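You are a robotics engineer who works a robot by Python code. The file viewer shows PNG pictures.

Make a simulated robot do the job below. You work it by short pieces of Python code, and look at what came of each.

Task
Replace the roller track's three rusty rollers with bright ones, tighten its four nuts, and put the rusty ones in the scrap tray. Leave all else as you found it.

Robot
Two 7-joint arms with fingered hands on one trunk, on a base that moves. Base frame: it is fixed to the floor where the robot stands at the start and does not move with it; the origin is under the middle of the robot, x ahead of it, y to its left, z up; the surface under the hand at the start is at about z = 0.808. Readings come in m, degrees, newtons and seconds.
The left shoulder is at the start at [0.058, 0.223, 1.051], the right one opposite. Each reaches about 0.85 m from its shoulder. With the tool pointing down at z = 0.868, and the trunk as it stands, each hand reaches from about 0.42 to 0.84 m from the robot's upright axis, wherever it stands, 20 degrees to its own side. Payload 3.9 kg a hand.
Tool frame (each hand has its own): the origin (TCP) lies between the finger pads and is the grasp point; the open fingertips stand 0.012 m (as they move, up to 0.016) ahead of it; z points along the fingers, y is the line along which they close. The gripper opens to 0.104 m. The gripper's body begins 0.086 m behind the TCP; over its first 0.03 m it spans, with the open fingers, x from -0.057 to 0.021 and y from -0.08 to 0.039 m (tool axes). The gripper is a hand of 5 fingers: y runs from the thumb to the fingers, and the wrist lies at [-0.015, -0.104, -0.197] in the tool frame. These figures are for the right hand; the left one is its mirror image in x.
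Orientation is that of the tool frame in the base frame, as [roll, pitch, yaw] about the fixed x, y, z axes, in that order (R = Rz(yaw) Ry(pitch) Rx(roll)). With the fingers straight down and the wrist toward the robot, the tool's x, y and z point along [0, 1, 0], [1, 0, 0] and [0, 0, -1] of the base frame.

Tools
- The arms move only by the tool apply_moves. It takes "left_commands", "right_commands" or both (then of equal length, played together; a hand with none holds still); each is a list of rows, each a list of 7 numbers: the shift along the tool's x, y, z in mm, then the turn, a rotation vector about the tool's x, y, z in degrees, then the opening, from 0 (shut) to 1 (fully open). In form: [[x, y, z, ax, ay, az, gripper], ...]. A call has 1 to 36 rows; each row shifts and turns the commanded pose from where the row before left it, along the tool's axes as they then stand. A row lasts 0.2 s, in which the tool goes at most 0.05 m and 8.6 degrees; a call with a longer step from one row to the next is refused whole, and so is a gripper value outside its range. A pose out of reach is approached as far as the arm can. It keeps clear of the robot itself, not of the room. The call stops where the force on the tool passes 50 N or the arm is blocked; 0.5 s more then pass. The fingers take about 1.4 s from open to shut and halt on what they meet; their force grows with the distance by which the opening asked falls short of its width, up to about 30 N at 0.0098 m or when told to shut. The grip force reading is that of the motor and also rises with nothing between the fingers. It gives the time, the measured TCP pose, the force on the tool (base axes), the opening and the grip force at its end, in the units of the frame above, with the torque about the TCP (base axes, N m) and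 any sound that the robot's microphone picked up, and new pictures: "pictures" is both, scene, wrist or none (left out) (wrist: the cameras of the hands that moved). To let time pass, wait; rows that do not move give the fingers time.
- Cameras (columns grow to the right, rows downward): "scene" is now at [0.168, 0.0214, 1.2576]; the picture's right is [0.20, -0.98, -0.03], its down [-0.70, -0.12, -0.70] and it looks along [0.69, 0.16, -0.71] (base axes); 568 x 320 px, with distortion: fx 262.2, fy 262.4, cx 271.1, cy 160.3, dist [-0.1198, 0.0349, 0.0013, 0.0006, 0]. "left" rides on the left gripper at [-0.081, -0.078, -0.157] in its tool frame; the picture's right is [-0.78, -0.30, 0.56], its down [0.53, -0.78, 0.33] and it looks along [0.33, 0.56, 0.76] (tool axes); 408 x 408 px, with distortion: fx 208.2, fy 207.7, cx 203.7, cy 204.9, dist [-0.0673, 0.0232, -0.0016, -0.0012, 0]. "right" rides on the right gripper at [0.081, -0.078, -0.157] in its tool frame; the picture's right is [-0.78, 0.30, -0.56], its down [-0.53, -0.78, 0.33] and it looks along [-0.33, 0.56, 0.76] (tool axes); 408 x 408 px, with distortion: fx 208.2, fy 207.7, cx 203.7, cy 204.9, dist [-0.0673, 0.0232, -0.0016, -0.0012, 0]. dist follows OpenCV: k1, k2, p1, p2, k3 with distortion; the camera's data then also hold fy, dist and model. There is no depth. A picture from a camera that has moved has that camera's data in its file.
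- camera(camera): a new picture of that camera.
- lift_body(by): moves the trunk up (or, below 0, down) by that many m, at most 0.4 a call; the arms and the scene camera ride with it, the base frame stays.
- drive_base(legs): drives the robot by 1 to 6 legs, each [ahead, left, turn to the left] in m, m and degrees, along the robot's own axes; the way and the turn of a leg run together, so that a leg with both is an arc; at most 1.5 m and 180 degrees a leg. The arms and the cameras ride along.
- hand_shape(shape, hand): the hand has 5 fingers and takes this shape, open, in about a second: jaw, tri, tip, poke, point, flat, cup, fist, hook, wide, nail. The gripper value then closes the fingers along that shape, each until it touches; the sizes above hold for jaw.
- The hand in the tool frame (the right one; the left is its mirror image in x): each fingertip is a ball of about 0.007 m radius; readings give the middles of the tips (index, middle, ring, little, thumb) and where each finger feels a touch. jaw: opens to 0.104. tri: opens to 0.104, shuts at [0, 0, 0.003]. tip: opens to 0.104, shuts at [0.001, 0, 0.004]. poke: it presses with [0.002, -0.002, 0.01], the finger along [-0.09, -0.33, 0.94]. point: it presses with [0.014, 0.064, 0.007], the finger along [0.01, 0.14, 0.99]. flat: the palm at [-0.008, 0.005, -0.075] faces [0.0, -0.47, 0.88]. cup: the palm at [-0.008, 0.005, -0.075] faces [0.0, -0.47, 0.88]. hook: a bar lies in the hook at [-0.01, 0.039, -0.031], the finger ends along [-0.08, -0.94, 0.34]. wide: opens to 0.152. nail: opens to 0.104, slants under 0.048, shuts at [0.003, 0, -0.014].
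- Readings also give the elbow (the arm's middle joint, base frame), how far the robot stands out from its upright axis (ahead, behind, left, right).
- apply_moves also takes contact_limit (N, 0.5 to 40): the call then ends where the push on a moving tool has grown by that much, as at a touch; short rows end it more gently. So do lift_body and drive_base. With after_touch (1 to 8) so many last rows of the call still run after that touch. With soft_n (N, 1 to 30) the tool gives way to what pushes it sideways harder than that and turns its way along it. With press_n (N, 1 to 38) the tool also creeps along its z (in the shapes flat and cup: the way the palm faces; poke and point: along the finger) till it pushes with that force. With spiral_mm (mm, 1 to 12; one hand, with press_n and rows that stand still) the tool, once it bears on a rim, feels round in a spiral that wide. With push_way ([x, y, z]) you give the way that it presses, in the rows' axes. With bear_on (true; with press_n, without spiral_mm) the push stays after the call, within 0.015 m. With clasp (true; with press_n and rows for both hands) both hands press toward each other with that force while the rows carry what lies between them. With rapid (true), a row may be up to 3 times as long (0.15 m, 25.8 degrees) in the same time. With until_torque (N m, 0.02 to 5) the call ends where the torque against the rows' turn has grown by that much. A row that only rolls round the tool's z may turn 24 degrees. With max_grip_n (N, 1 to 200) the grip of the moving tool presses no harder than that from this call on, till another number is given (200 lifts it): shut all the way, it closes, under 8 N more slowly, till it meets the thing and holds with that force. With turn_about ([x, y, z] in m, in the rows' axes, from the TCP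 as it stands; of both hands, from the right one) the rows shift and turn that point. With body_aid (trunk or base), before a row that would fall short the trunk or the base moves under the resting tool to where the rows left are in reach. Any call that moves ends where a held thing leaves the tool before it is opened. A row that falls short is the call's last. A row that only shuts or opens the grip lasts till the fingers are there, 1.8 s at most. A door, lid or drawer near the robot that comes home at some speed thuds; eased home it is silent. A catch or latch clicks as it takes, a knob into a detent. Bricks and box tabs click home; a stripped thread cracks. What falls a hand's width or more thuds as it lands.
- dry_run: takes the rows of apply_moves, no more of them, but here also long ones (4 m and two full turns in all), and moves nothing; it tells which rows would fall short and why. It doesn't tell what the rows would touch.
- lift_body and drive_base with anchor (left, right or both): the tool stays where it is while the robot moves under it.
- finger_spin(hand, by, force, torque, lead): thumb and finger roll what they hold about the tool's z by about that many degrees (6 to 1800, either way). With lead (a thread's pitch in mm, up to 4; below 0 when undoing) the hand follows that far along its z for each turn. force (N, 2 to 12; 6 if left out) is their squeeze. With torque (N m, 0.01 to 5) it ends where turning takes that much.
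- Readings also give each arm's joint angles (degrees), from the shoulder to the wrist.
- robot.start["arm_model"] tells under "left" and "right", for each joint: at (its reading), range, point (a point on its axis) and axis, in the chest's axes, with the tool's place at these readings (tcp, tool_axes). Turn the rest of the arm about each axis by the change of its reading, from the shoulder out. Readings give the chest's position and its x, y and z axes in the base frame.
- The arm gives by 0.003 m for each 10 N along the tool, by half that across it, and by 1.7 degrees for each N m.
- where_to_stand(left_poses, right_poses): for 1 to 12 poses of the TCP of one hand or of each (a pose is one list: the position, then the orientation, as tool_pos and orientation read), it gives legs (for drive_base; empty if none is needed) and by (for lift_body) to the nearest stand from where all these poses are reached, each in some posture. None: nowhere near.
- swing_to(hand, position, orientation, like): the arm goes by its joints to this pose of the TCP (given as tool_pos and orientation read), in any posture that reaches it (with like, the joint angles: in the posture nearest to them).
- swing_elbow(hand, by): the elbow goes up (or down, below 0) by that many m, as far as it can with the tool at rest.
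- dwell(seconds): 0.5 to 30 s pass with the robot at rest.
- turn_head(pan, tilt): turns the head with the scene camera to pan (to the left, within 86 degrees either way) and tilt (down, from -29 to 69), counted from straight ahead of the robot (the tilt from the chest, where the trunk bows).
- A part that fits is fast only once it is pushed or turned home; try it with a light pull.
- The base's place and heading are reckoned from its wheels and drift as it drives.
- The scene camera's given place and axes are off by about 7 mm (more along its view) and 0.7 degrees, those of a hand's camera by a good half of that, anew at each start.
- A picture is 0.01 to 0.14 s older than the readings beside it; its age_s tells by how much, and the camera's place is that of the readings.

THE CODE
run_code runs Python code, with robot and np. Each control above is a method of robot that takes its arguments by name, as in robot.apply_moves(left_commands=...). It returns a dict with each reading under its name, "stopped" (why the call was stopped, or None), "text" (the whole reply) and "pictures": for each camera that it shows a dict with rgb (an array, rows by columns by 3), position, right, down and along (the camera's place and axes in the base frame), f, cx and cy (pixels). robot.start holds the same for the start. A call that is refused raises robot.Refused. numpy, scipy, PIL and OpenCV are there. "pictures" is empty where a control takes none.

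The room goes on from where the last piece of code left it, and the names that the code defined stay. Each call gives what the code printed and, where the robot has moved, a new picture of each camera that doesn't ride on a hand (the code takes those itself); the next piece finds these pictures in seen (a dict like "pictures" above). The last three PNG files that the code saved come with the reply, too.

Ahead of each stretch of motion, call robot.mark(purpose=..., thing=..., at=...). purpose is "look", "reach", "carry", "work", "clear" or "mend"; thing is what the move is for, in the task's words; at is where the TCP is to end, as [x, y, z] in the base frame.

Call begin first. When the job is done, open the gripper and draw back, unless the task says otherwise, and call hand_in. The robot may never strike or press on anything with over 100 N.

Request:
begin()

```text
The code runs in /workdir/runs/start0.
clock: 0.0
left_tool_pos: [0.4125, 0.4433, 1.1026]
left_orientation: [-179.9, 0.0, 90.1]
left_contact_force: [0.8, -0.2, 0.2]
left_torque: [0.0, 0.01, 0.02]
left_grip_width: 0.1038
left_grip_force: 0.0
left_shape: jaw
left_fingertips: [[-0.0059, 0.058, 0.0031], [0.0112, 0.0595, 0.0044], [0.0274, 0.0599, 0.0002], [0.0428, 0.057, -0.0191], [-0.0005, -0.0594, 0.0024]]
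left_joint angles: [85.0, 71.2, -16.8, 103.4, 79.9, -115.3, 20.0]
left_elbow: [0.1706, 0.5307, 1.0419]
right_tool_pos: [0.4373, -0.012, 1.0859]
right_orientation: [-179.8, 0.1, 90.0]
right_contact_force: [0.0, -0.3, 0.8]
right_torque: [-0.02, -0.04, -0.01]
right_grip_width: 0.1034
right_grip_force: 0.1
right_shape: jaw
right_fingertips: [[0.0059, 0.0585, 0.002], [-0.0108, 0.0596, 0.0043], [-0.0279, 0.0593, -0.0004], [-0.0428, 0.0566, -0.0191], [0.0001, -0.0591, 0.002]]
right_joint angles: [118.4, 17.7, -65.0, 106.8, -102.1, 112.8, -97.1]
right_elbow: [0.3543, -0.3047, 1.1595]
trunk travel left (down, up): [-0.175, 0.216]
robot x, y, heading: [0.001, -0.0022, -0.1]
stands out: [0.513, 0.424, 0.605, 0.371]
chest position: [0.0198, 0.002, 1.0559]
chest axes: [[0.9858, -0.0003, -0.168], [0.0, 1.0, -0.0018], [0.168, 0.0018, 0.9858]]
head pan, tilt: [11.7, 35.8]
at 0 s; pictures: scene
```

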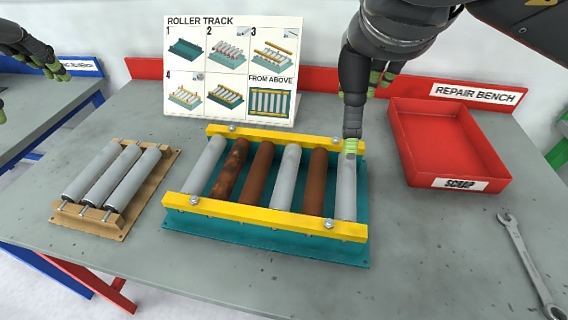

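```python
from PIL import Image
import cv2, json
s=robot.start
print(s.keys())
print({k:(v if k!='rgb' else v.shape) for k,v in s['pictures']['scene'].items()})
print(s['arm_model'])
def save(p,name,crop=None,k=3):
    im=Image.fromarray(p['rgb'] if isinstance(p,dict) else p)
    if crop: im=im.crop(crop)
    im=im.resize((int(im.width*k),int(im.height*k)),Image.LANCZOS); im.save(name)
sc=s['pictures']['scene']
save(sc,'a.png',k=3)
save(sc,'b.png',(150,5,320,135),7)
r=robot.camera(camera='right'); l=robot.camera(camera='left')
print(r.keys())
save(np.hstack([l['pictures']['left']['rgb'],r['pictures']['right']['rgb']]),'c.png',k=2)
```

```text
dict_keys(['stopped', 'text', 'clock', 'left_tool_pos', 'left_orientation', 'left_contact_force', 'left_torque', 'left_grip_width', 'left_grip_force', 'left_shape', 'left_fingertips', 'left_joint angles', 'left_elbow', 'right_tool_pos', 'right_orientation', 'right_contact_force', 'right_torque', 'right_grip_width', 'right_grip_force', 'right_shape', 'right_fingertips', 'right_joint angles', 'right_elbow', 'trunk travel left (down, up)', 'robot x, y, heading', 'stands out', 'chest position', 'chest axes', 'head pan, tilt', 'pictures', 'arm_model'])
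{'position': array([0.168 , 0.0214, 1.2576]), 'right': array([ 0.1993, -0.9794, -0.0322]), 'down': array([-0.7004, -0.1194, -0.7036]), 'along': array([ 0.6853,  0.1627, -0.7098]), 'f': 262.2, 'cx': 271.1, 'cy': 160.3, 'fy': 262.4, 'dist': array([-0.1198,  0.0349,  0.0013,  0.0006,  0.    ]), 'model': 'radial', 'age_s': 0.039, 'rgb': (320, 568, 3)}
{'left': {'at': [84.99, 71.21, -16.84, 103.39, 79.89, -115.32, 20.01], 'range': [[-66.0, 170.0], [-23.0, 147.0], [-147.0, 147.0], [2.0, 144.0], [-164.0, 164.0], [-115.0, 115.0], [-172.0, 172.0]], 'point': [[0.0383, 0.1516, 0.0007], [0.0383, 0.2211, 0.0008], [0.0698, 0.3142, -0.0017], [0.1505, 0.5294, 0.0109], [0.1846, 0.5172, 0.1029], [0.2405, 0.4532, 0.2901], [0.2805, 0.4533, 0.2524]], 'axis': [[0.0003, -1.0, -0.0018], [0.0859, -0.0018, 0.9963], [-0.3206, -0.9469, 0.0259], [0.878, -0.3074, -0.367], [-0.2715, 0.3116, -0.9106], [-0.234, -0.9391, -0.2516], [-0.7277, -0.0024, 0.6859]], 'slides': [False, False, False, False, False, False, False], 'tcp': [0.3766, 0.4387, 0.1132], 'tool_axes': [[-0.0007, 1.0, 0.0028], [0.9857, 0.0002, 0.1684], [0.1684, 0.0028, -0.9857]]}, 'right': {'at': [118.38, 17.65, -65.01, 106.84, -102.12, 112.8, -97.09], 'range': [[-66.0, 170.0], [-23.0, 147.0], [-147.0, 147.0], [2.0, 144.0], [-164.0, 164.0], [-115.0, 115.0], [-172.0, 172.0]], 'point': [[0.0384, -0.1555, 0.0002], [0.0385, -0.225, 0.0], [0.1208, -0.2548, 0.0446], [0.3137, -0.3073, 0.1587], [0.3102, -0.2196, 0.2042], [0.2682, -0.0317, 0.2764], [0.3082, -0.0316, 0.2387]], 'axis': [[0.0003, -1.0, -0.0018], [0.4765, 0.0017, -0.8792], [0.8379, -0.3038, 0.4535], [-0.5444, -0.4041, 0.7351], [-0.2044, 0.9138, 0.351], [-0.6811, 0.1248, -0.7215], [0.7273, 0.0022, -0.6863]], 'slides': [False, False, False, False, False, False, False], 'tcp': [0.4043, -0.0162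, 0.0995], 'tool_axes': [[-0.0006, 1.0, 0.0026], [0.9858, 0.0002, 0.1679], [0.1679, 0.0026, -0.9858]]}}
dict_keys(['stopped', 'text', 'taken', 'pictures'])
at 0 s; pictures: a.png, b.png, c.png
```

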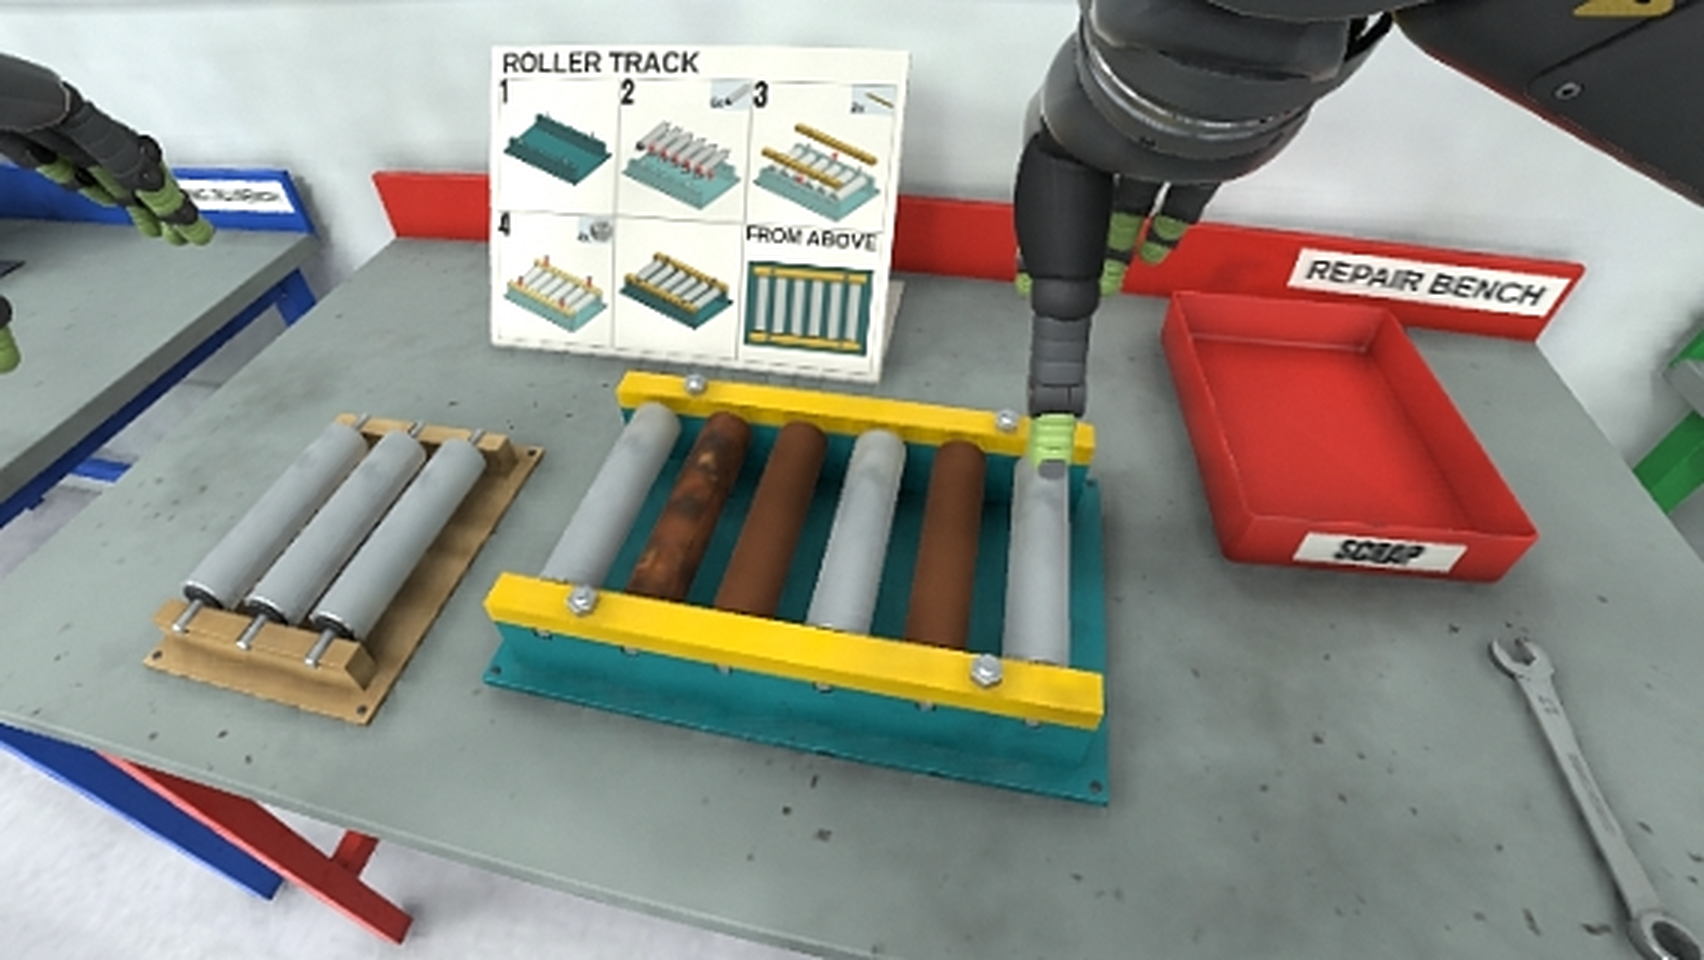

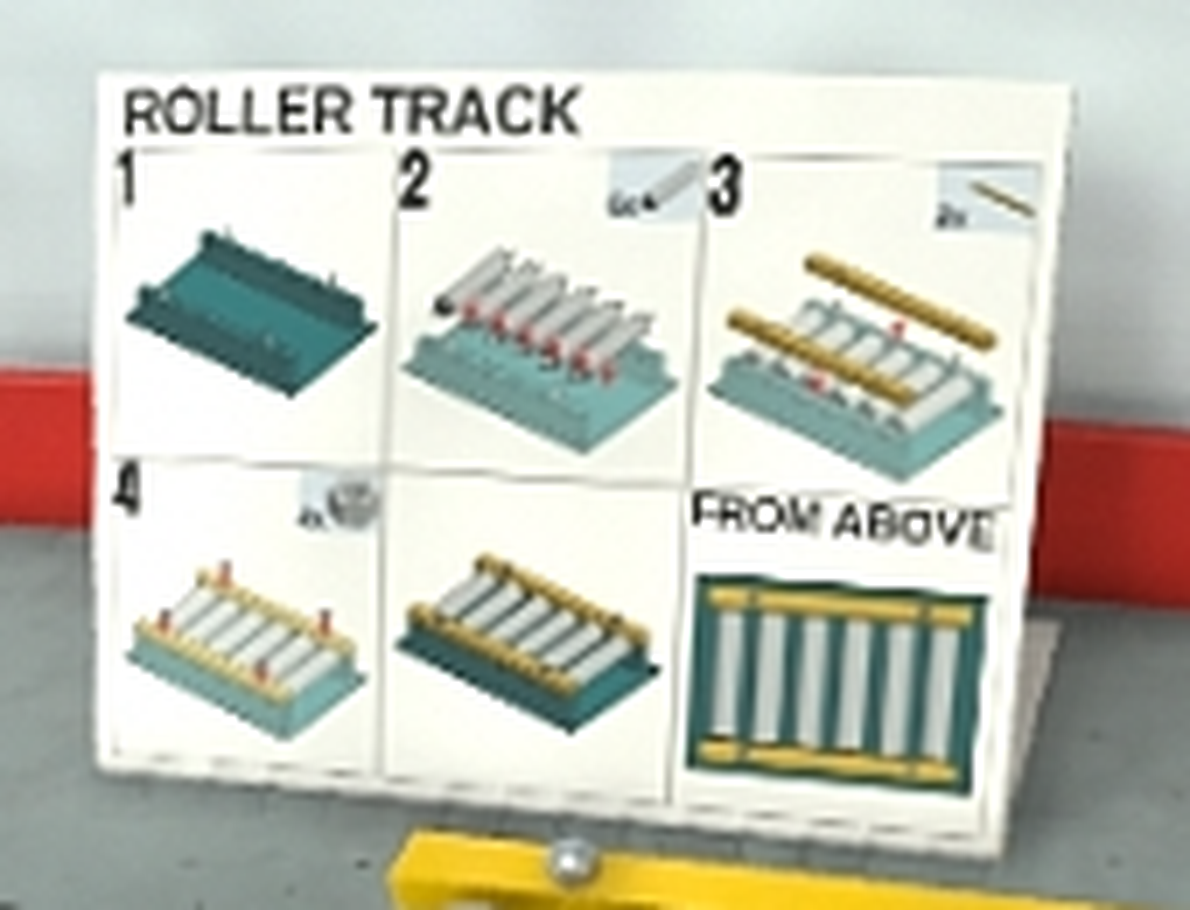

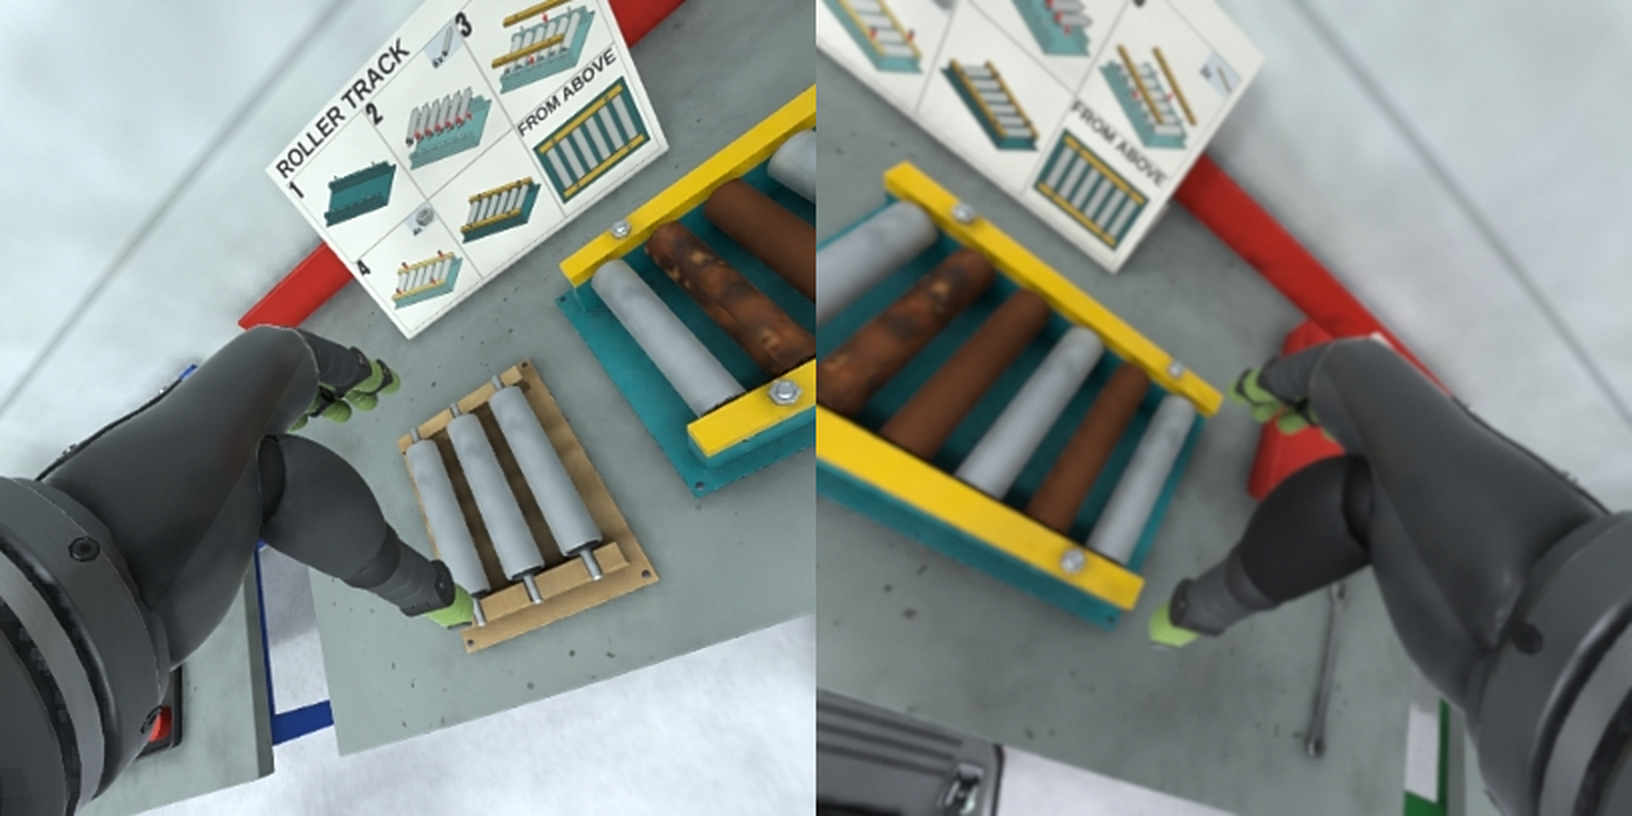

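```python
from scipy.spatial.transform import Rotation as Rot
np.set_printoptions(precision=4,suppress=True,linewidth=150)
L0=l['pictures']['left']; R0=r['pictures']['right']; S0=sc
def Kof(p): return np.array([[p['f'],0,p['cx']],[0,p.get('fy',p['f']),p['cy']],[0,0,1.]])
def Rof(p): return np.array([p['right'],p['down'],p['along']],float)
def ray(p,u,v):
    n=cv2.undistortPointsIter(np.array([[[u,v]]],float),Kof(p),np.array(p['dist'],float),None,None,(3,100,1e-10))[0,0]
    d=Rof(p).T@np.array([n[0],n[1],1.]); return np.array(p['position'],float),d/np.linalg.norm(d)
def onz(p,u,v,z):
    o,d=ray(p,u,v); return o+d*(z-o[2])/d[2]
def proj(p,X):
    X=np.atleast_2d(np.array(X,float)); c=(X-p['position'])@Rof(p).T
    return cv2.projectPoints(c,np.zeros(3),np.zeros(3),Kof(p),np.array(p['dist'],float))[0][:,0]
def tri(obs):
    A=np.zeros((3,3));b=np.zeros(3);rs=[]
    for p,u,v in obs:
        o,d=ray(p,u,v);M=np.eye(3)-np.outer(d,d);A+=M;b+=M@o;rs.append((o,M))
    X=np.linalg.solve(A,b); return X,[round(float(np.linalg.norm(M@(X-o)))*1000,1) for o,M in rs]
from PIL import ImageDraw
def zoom(p,name,box,k=6,grid=10,pts=None):
    rgb=p['rgb'] if isinstance(p,dict) else p
    im=Image.fromarray(rgb).crop(box); im=im.resize((im.width*k,im.height*k),Image.BICUBIC)
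    d=ImageDraw.Draw(im)
    if grid:
      for u in range((box[0]//grid+1)*grid,box[2],grid):
        x=(u-box[0]+.5)*k; d.line([(x,0),(x,8)],fill=(255,0,255)); d.text((x+2,8),str(u),fill=(255,0,255))
      for v in range((box[1]//grid+1)*grid,box[3],grid):
        y=(v-box[1]+.5)*k; d.line([(0,y),(8,y)],fill=(255,0,255)); d.text((10,y-4),str(v),fill=(255,0,255))
    if pts is not None:
        for u,v in pts:
            x=(u-box[0]+.5)*k;y=(v-box[1]+.5)*k
            d.line([(x-4,y),(x+4,y)],fill=(255,0,0)); d.line([(x,y-4),(x,y+4)],fill=(255,0,0))
    if name: im.save(name)
    return im
def avg(cam,n=6):
    ps=[robot.camera(camera=cam)['pictures'][cam] for i in range(n)]
    p=dict(ps[-1]); p['rgb']=np.mean([q['rgb'].astype(float) for q in ps],0).round().astype(np.uint8); return p
S0=avg('scene');L0=avg('left');R0=avg('right')
zoom(S0,'a.png',(150,110,390,280),7)
zoom(L0,'b.png',(190,80,408,340),6)
zoom(R0,'c.png',(0,70,230,330),6)
```

```text
at 0 s; pictures: a.png, b.png, c.png
```

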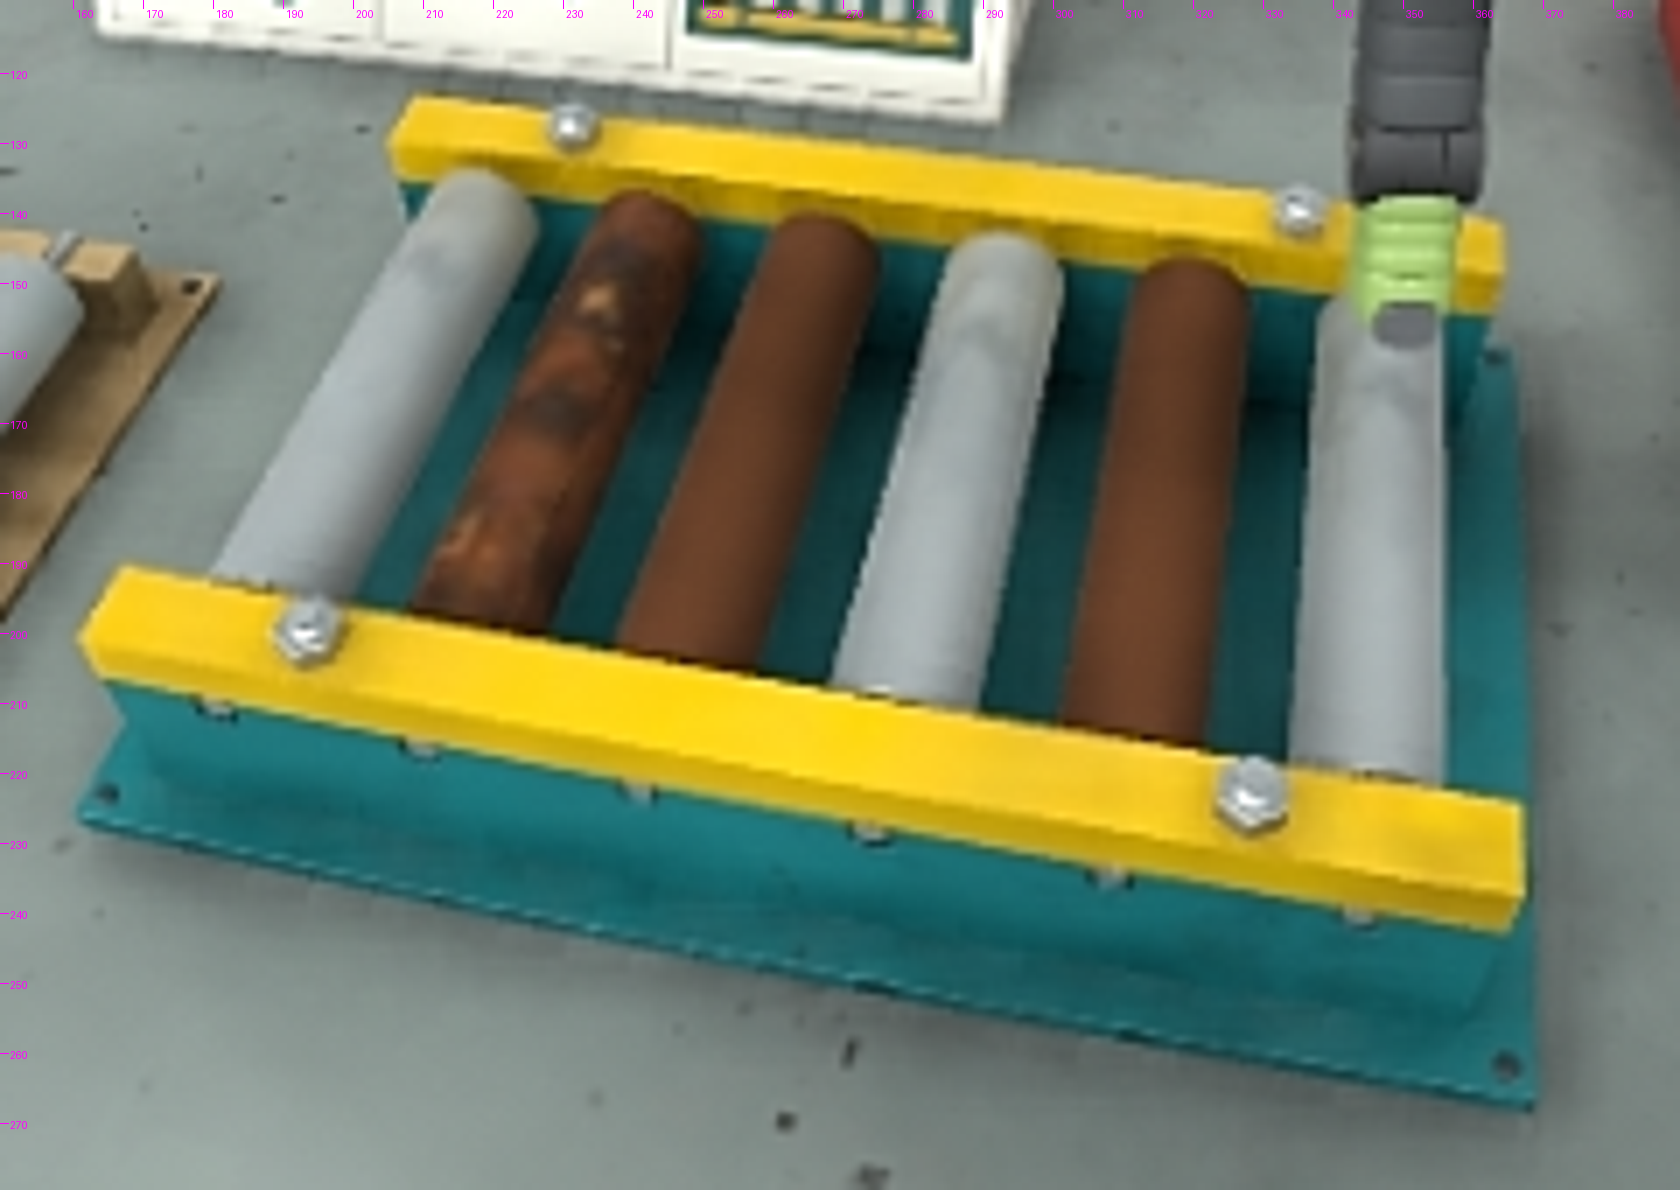

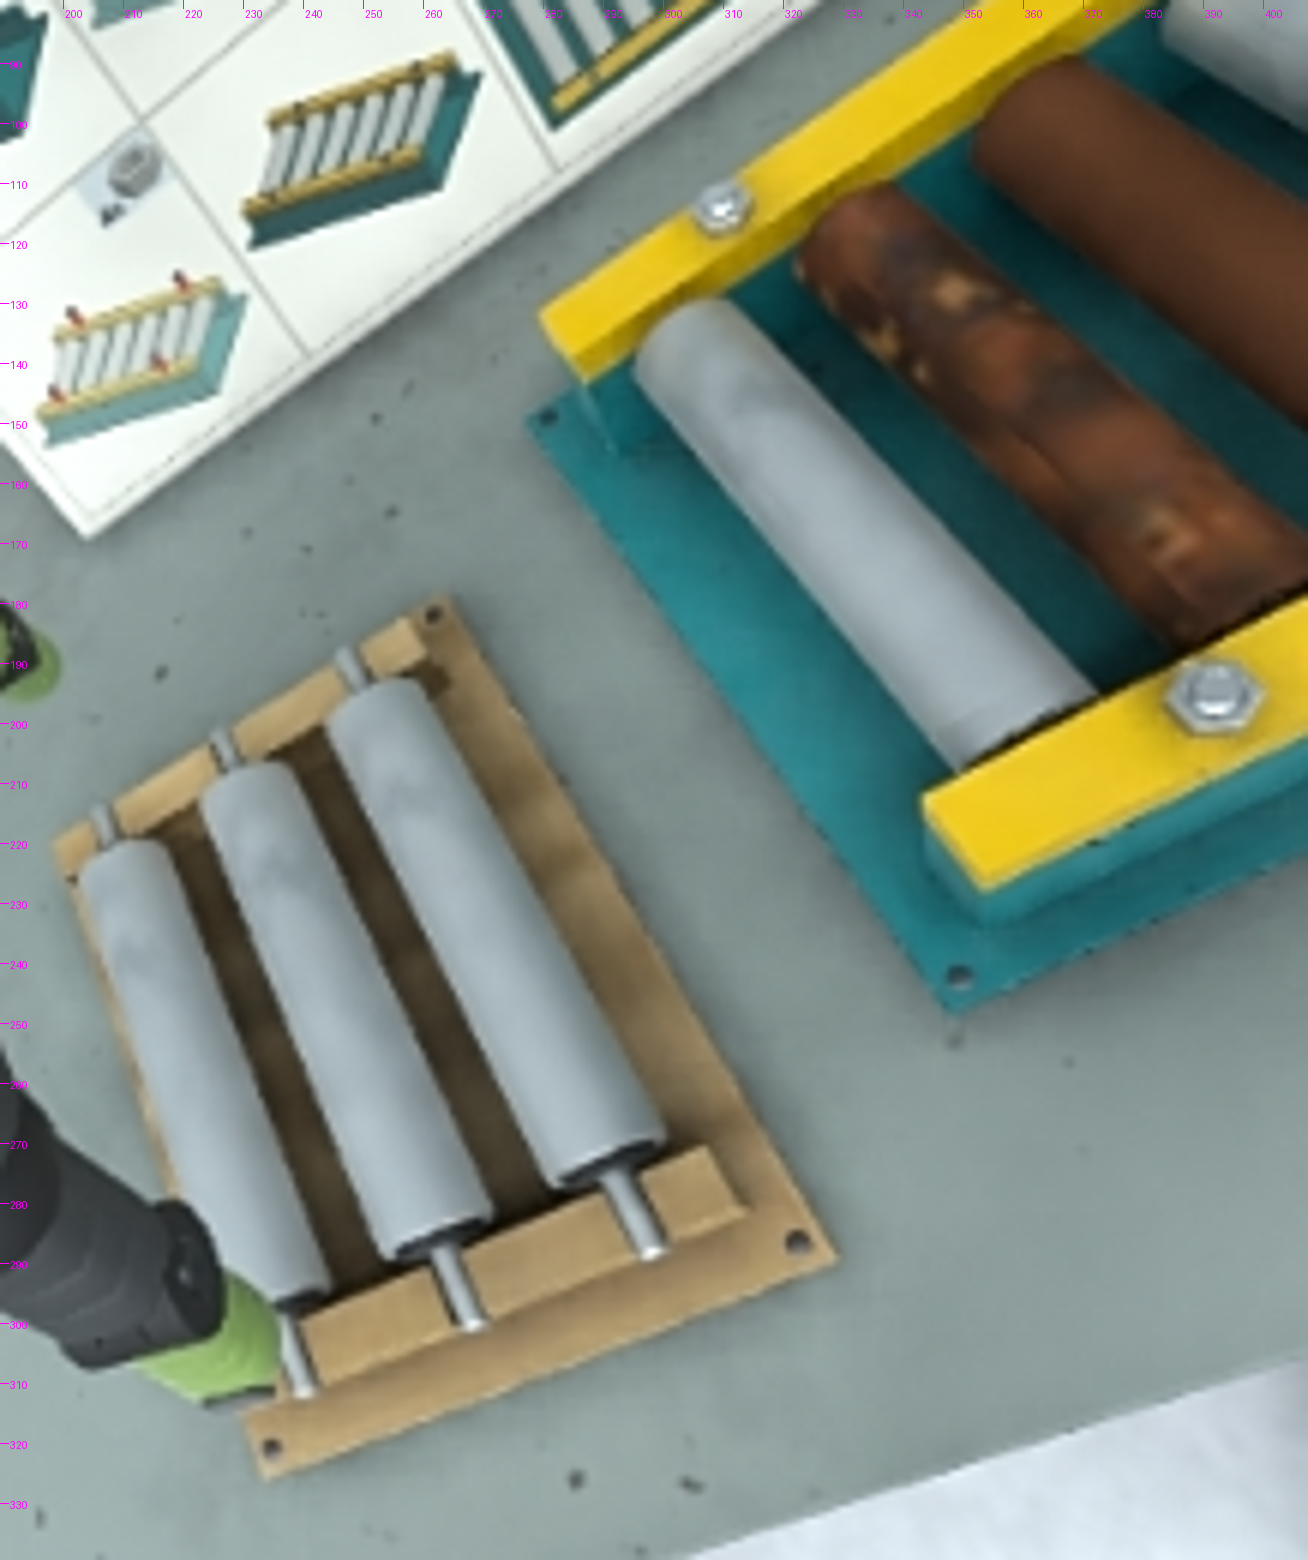

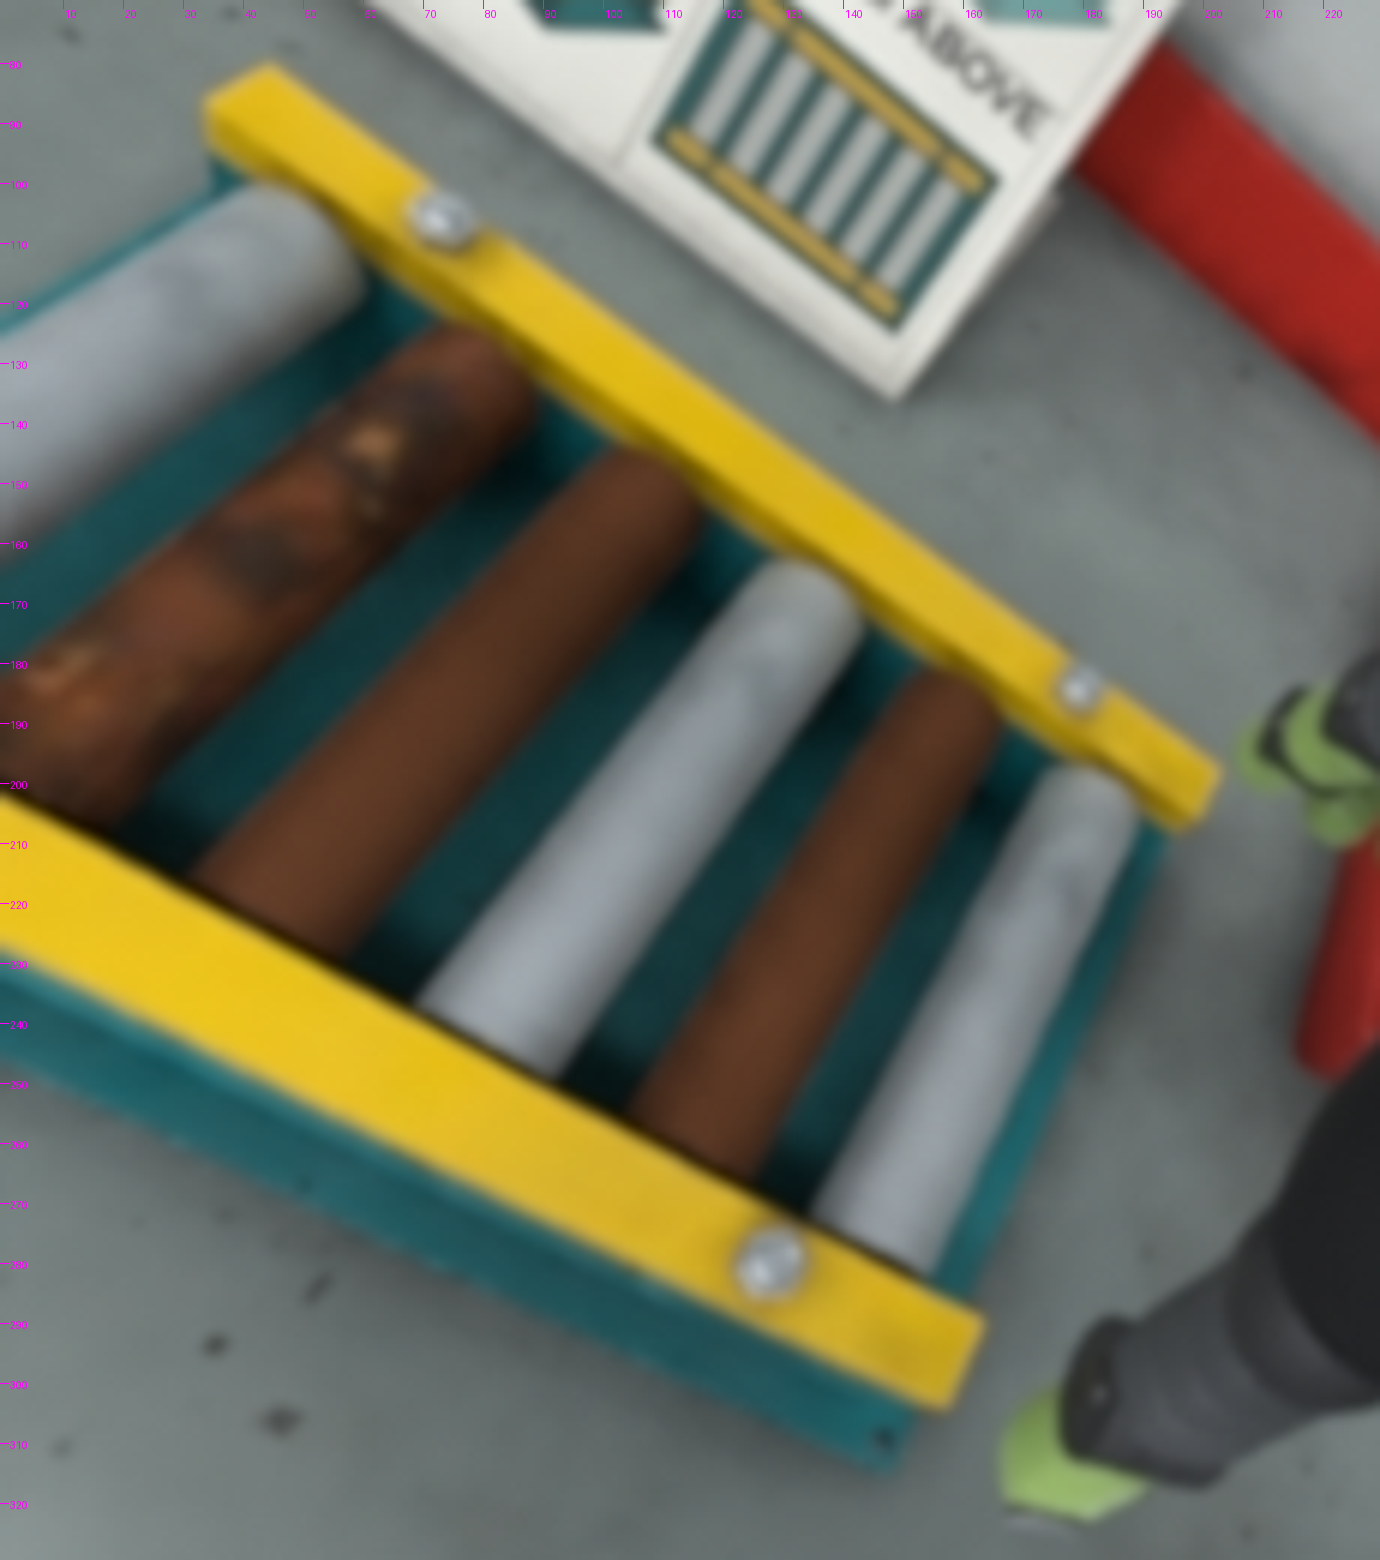

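```python
def Z(p,box,k): return lambda x,y:(p,box[0]+x/k-.5,box[1]+y/k-.5)
s_=Z(S0,(150,110),7); l_=Z(L0,(190,80),6); r_=Z(R0,(0,70),6)
obs={
'FL':[s_(572,123),l_(721,205),r_(441,215)],
'FR':[s_(1297,209),r_(1080,688)],
'NL':[s_(309,625),l_(1215,692)],
'NR':[s_(1253,785),r_(770,1262)],
'nb_l_far':[s_(123,565),l_(922,797)],
'nb_l_near':[s_(78,637),l_(985,890)],
'nb_r_far':[s_(1523,803),r_(986,1323)],
'nb_r_near':[s_(1525,893),r_(945,1410)],
'fb_l_far':[s_(415,96),l_(538,316),r_(270,62)],
'fb_l_near':[s_(388,143),l_(571,350),r_(203,100)],
'fb_r_far':[s_(1503,222),r_(1222,770)],
'h_nl':[s_(107,793),l_(959,975)],
'h_nr':[s_(1505,1064),r_(884,1438)],
'spot':[s_(786,1121),r_(216,1344)],
'spot2':[s_(872,1176),r_(281,1420)],
'rack_fr':[s_(190,287),l_(434,615)],
}
for k,o in obs.items(): print(k,*tri(o))
zoom(S0,'a.png',(35,120,200,255),8)
zoom(S0,'b.png',(370,80,568,320),6)
zoom(R0,'c.png',(200,260,340,408),8)
```

```text
FL [0.6448 0.2306 0.8736] [8.0, 7.3, 4.0]
FR [ 0.6451 -0.0212  0.8601] [2.3, 2.3]
NL [0.4252 0.2318 0.8693] [5.0, 5.0]
NR [ 0.4119 -0.0138  0.8753] [0.5, 0.5]
nb_l_far [0.4406 0.2996 0.8594] [4.7, 4.7]
nb_l_near [0.4125 0.301  0.8591] [2.4, 2.4]
nb_r_far [ 0.4221 -0.0807  0.8694] [1.1, 1.1]
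nb_r_near [ 0.3956 -0.0787  0.8721] [0.3, 0.3]
fb_l_far [0.6605 0.2971 0.8658] [7.8, 6.3, 4.2]
fb_l_near [0.6343 0.297  0.8666] [9.3, 8.9, 4.4]
fb_r_far [ 0.653  -0.0894  0.8583] [2.6, 2.6]
h_nl [0.4054 0.3127 0.7884] [4.4, 4.4]
h_nr [ 0.3876 -0.0908  0.7999] [0.5, 0.5]
spot [0.3449 0.0926 0.7881] [2.5, 2.5]
spot2 [0.3339 0.0676 0.7909] [2.4, 2.4]
rack_fr [0.6272 0.3926 0.7841] [6.6, 6.6]
at 0 s; pictures: a.png, b.png, c.png
```

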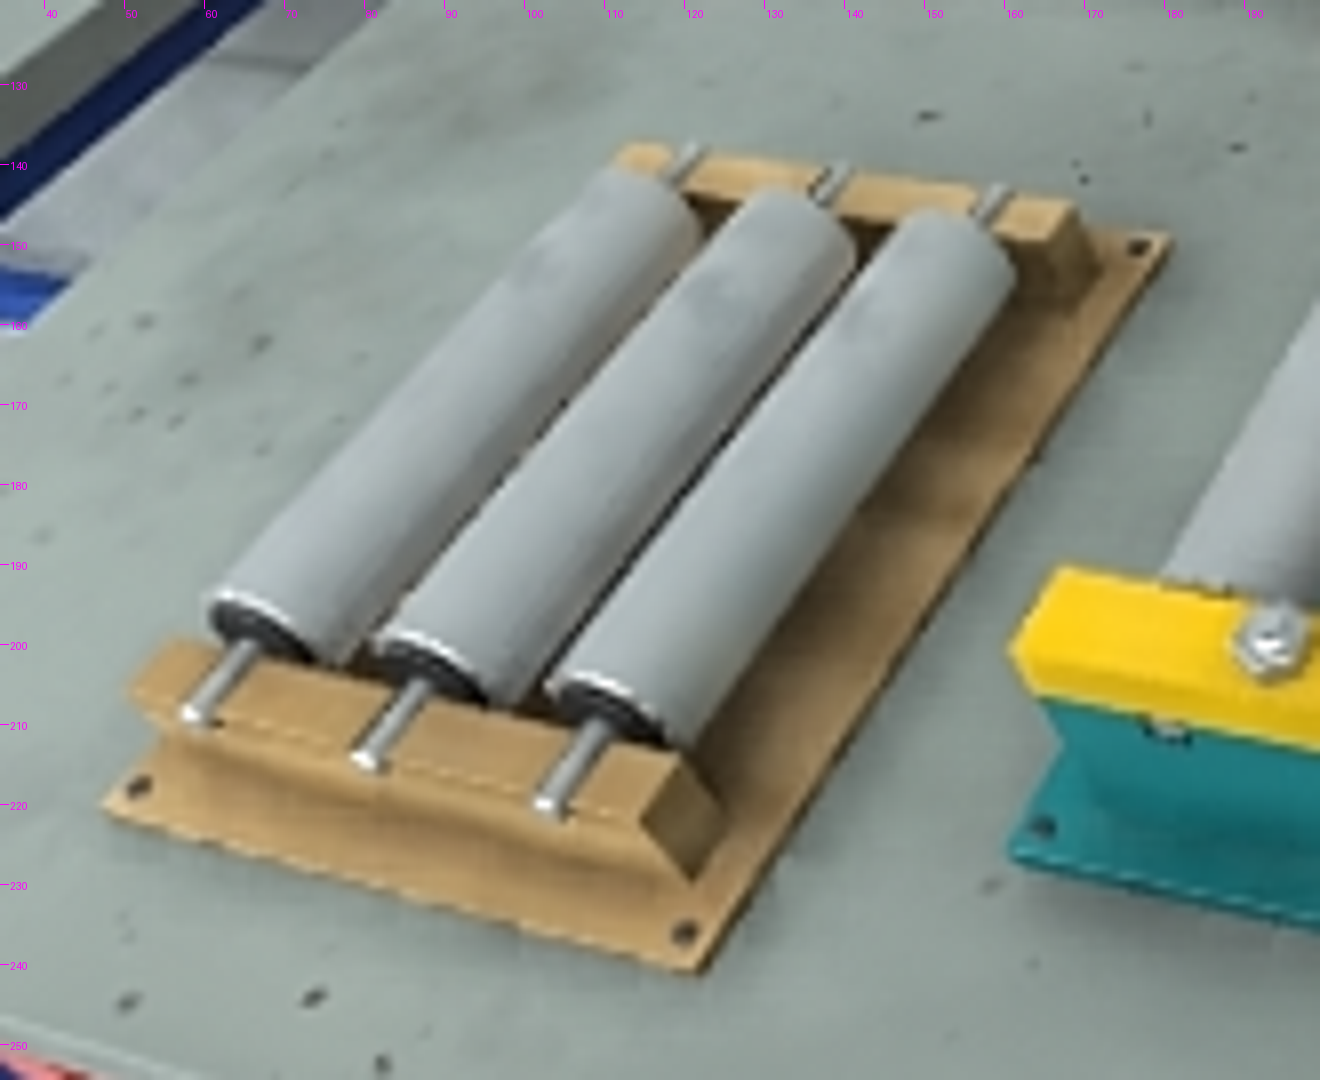

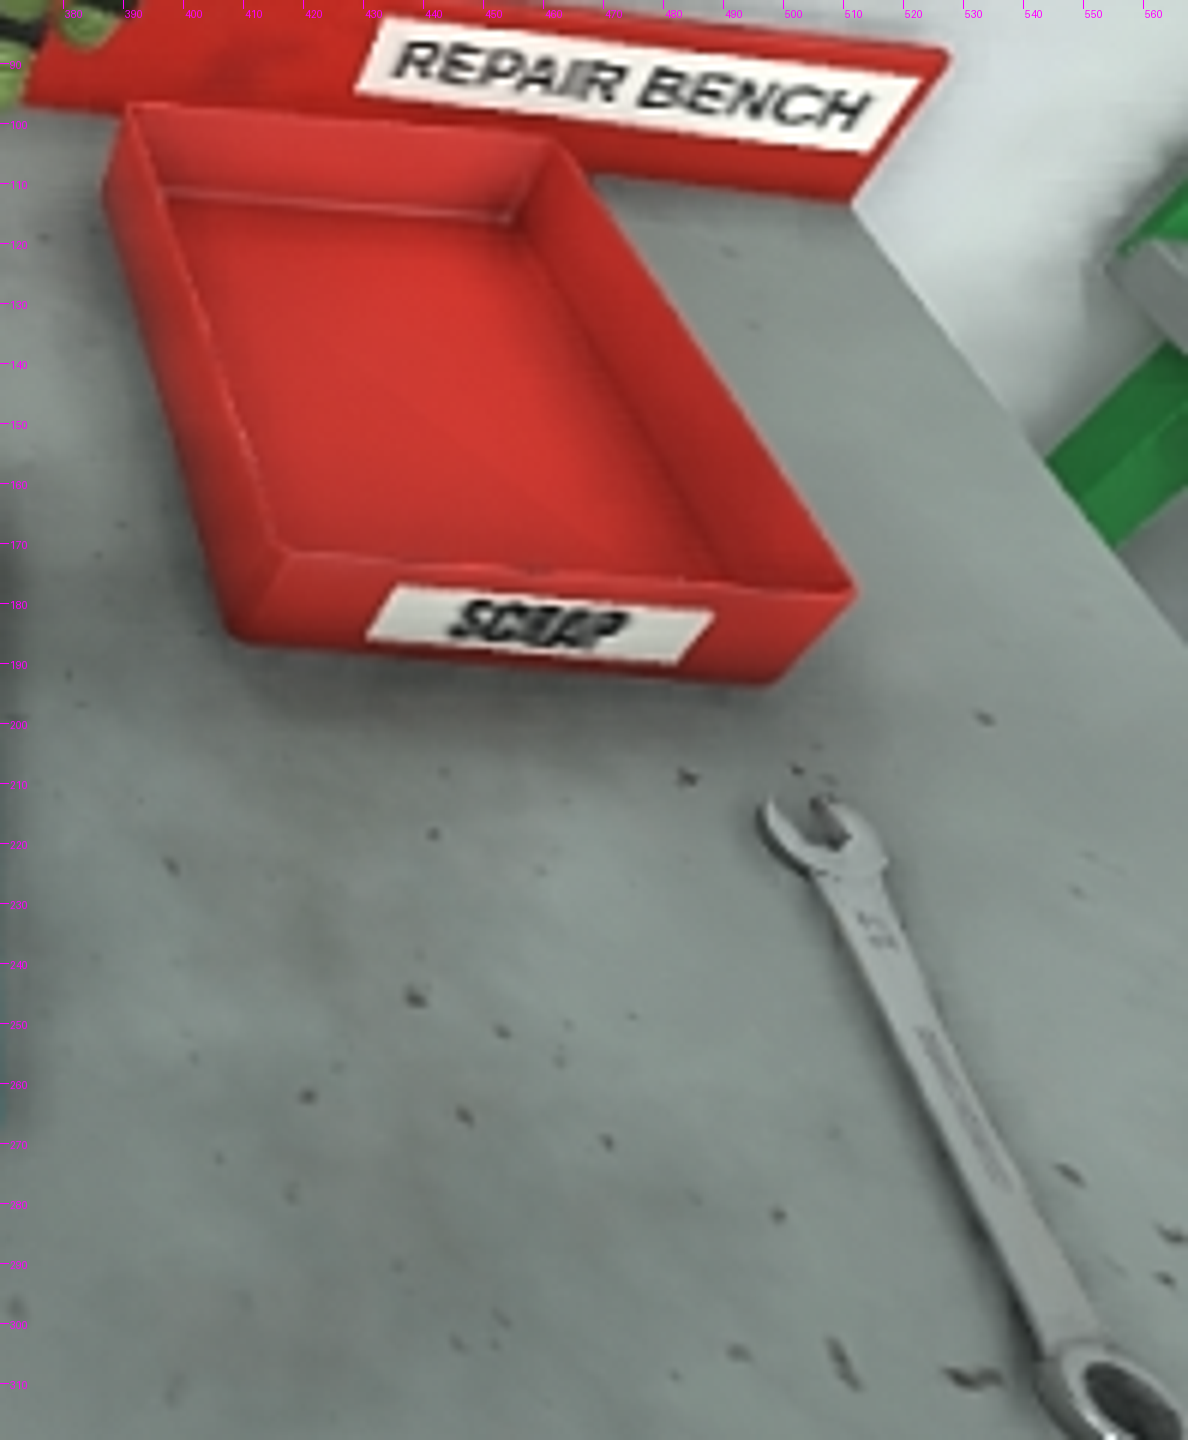

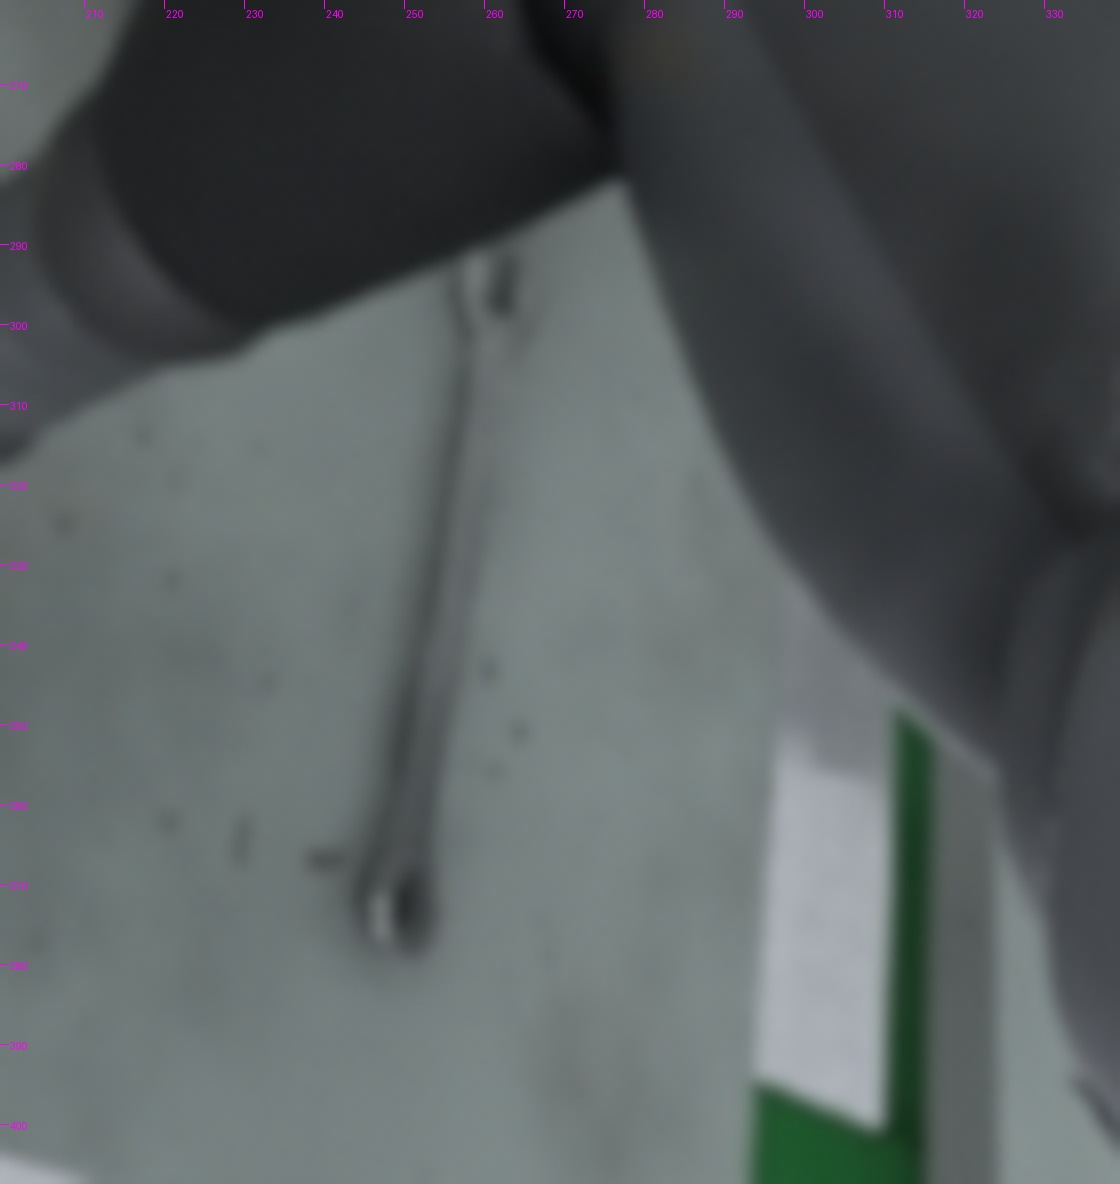

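```python
def ortho(p,z,xr,yr,res=0.001,name=None,grid=0.05):
    xs=np.arange(xr[1],xr[0],-res); ys=np.arange(yr[1],yr[0],-res)
    X,Y=np.meshgrid(xs,ys,indexing='ij'); P=np.stack([X,Y,np.full_like(X,z)],-1).reshape(-1,3)
    c=(P-p['position'])@Rof(p).T
    x=c[:,0]/c[:,2];y=c[:,1]/c[:,2];r2=x*x+y*y;k1,k2,p1,p2,k3=p['dist']
    f=1+k1*r2+k2*r2*r2
    u=(x*f+2*p1*x*y+p2*(r2+2*x*x))*p['f']+p['cx']; v=(y*f+p1*(r2+2*y*y)+2*p2*x*y)*p['fy']+p['cy']
    u[c[:,2]<=0]=-9
    im=cv2.remap(p['rgb'],u.reshape(X.shape).astype(np.float32),v.reshape(X.shape).astype(np.float32),cv2.INTER_CUBIC)
    im=Image.fromarray(im); d=ImageDraw.Draw(im)
    if grid:
      for gx in np.arange(np.ceil(xr[0]/grid)*grid,xr[1],grid):
        d.line([(0,(xr[1]-gx)/res),(8,(xr[1]-gx)/res)],fill=(255,0,255)); d.text((10,(xr[1]-gx)/res-5),'%.3f'%gx,fill=(255,0,255))
      for gy in np.arange(np.ceil(yr[0]/grid)*grid,yr[1],grid):
        d.line([((yr[1]-gy)/res,0),((yr[1]-gy)/res,8)],fill=(255,0,255)); d.text(((yr[1]-gy)/res-10,10),'%.3f'%gy,fill=(255,0,255))
    if name: im.save(name)
    return im
ortho(S0,0.797,(0.15,0.95),(-0.6,0.75),0.0008,'a.png')
ortho(L0,0.797,(0.15,0.95),(-0.6,0.75),0.0008,'b.png')
ortho(R0,0.797,(0.15,0.95),(-0.6,0.75),0.0008,'c.png')
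```

```text
code4:10: RuntimeWarning: overflow encountered in cast
  im=cv2.remap(p['rgb'],u.reshape(X.shape).astype(np.float32),v.reshape(X.shape).astype(np.float32),cv2.INTER_CUBIC)
at 0 s; pictures: a.png, b.png, c.png
```

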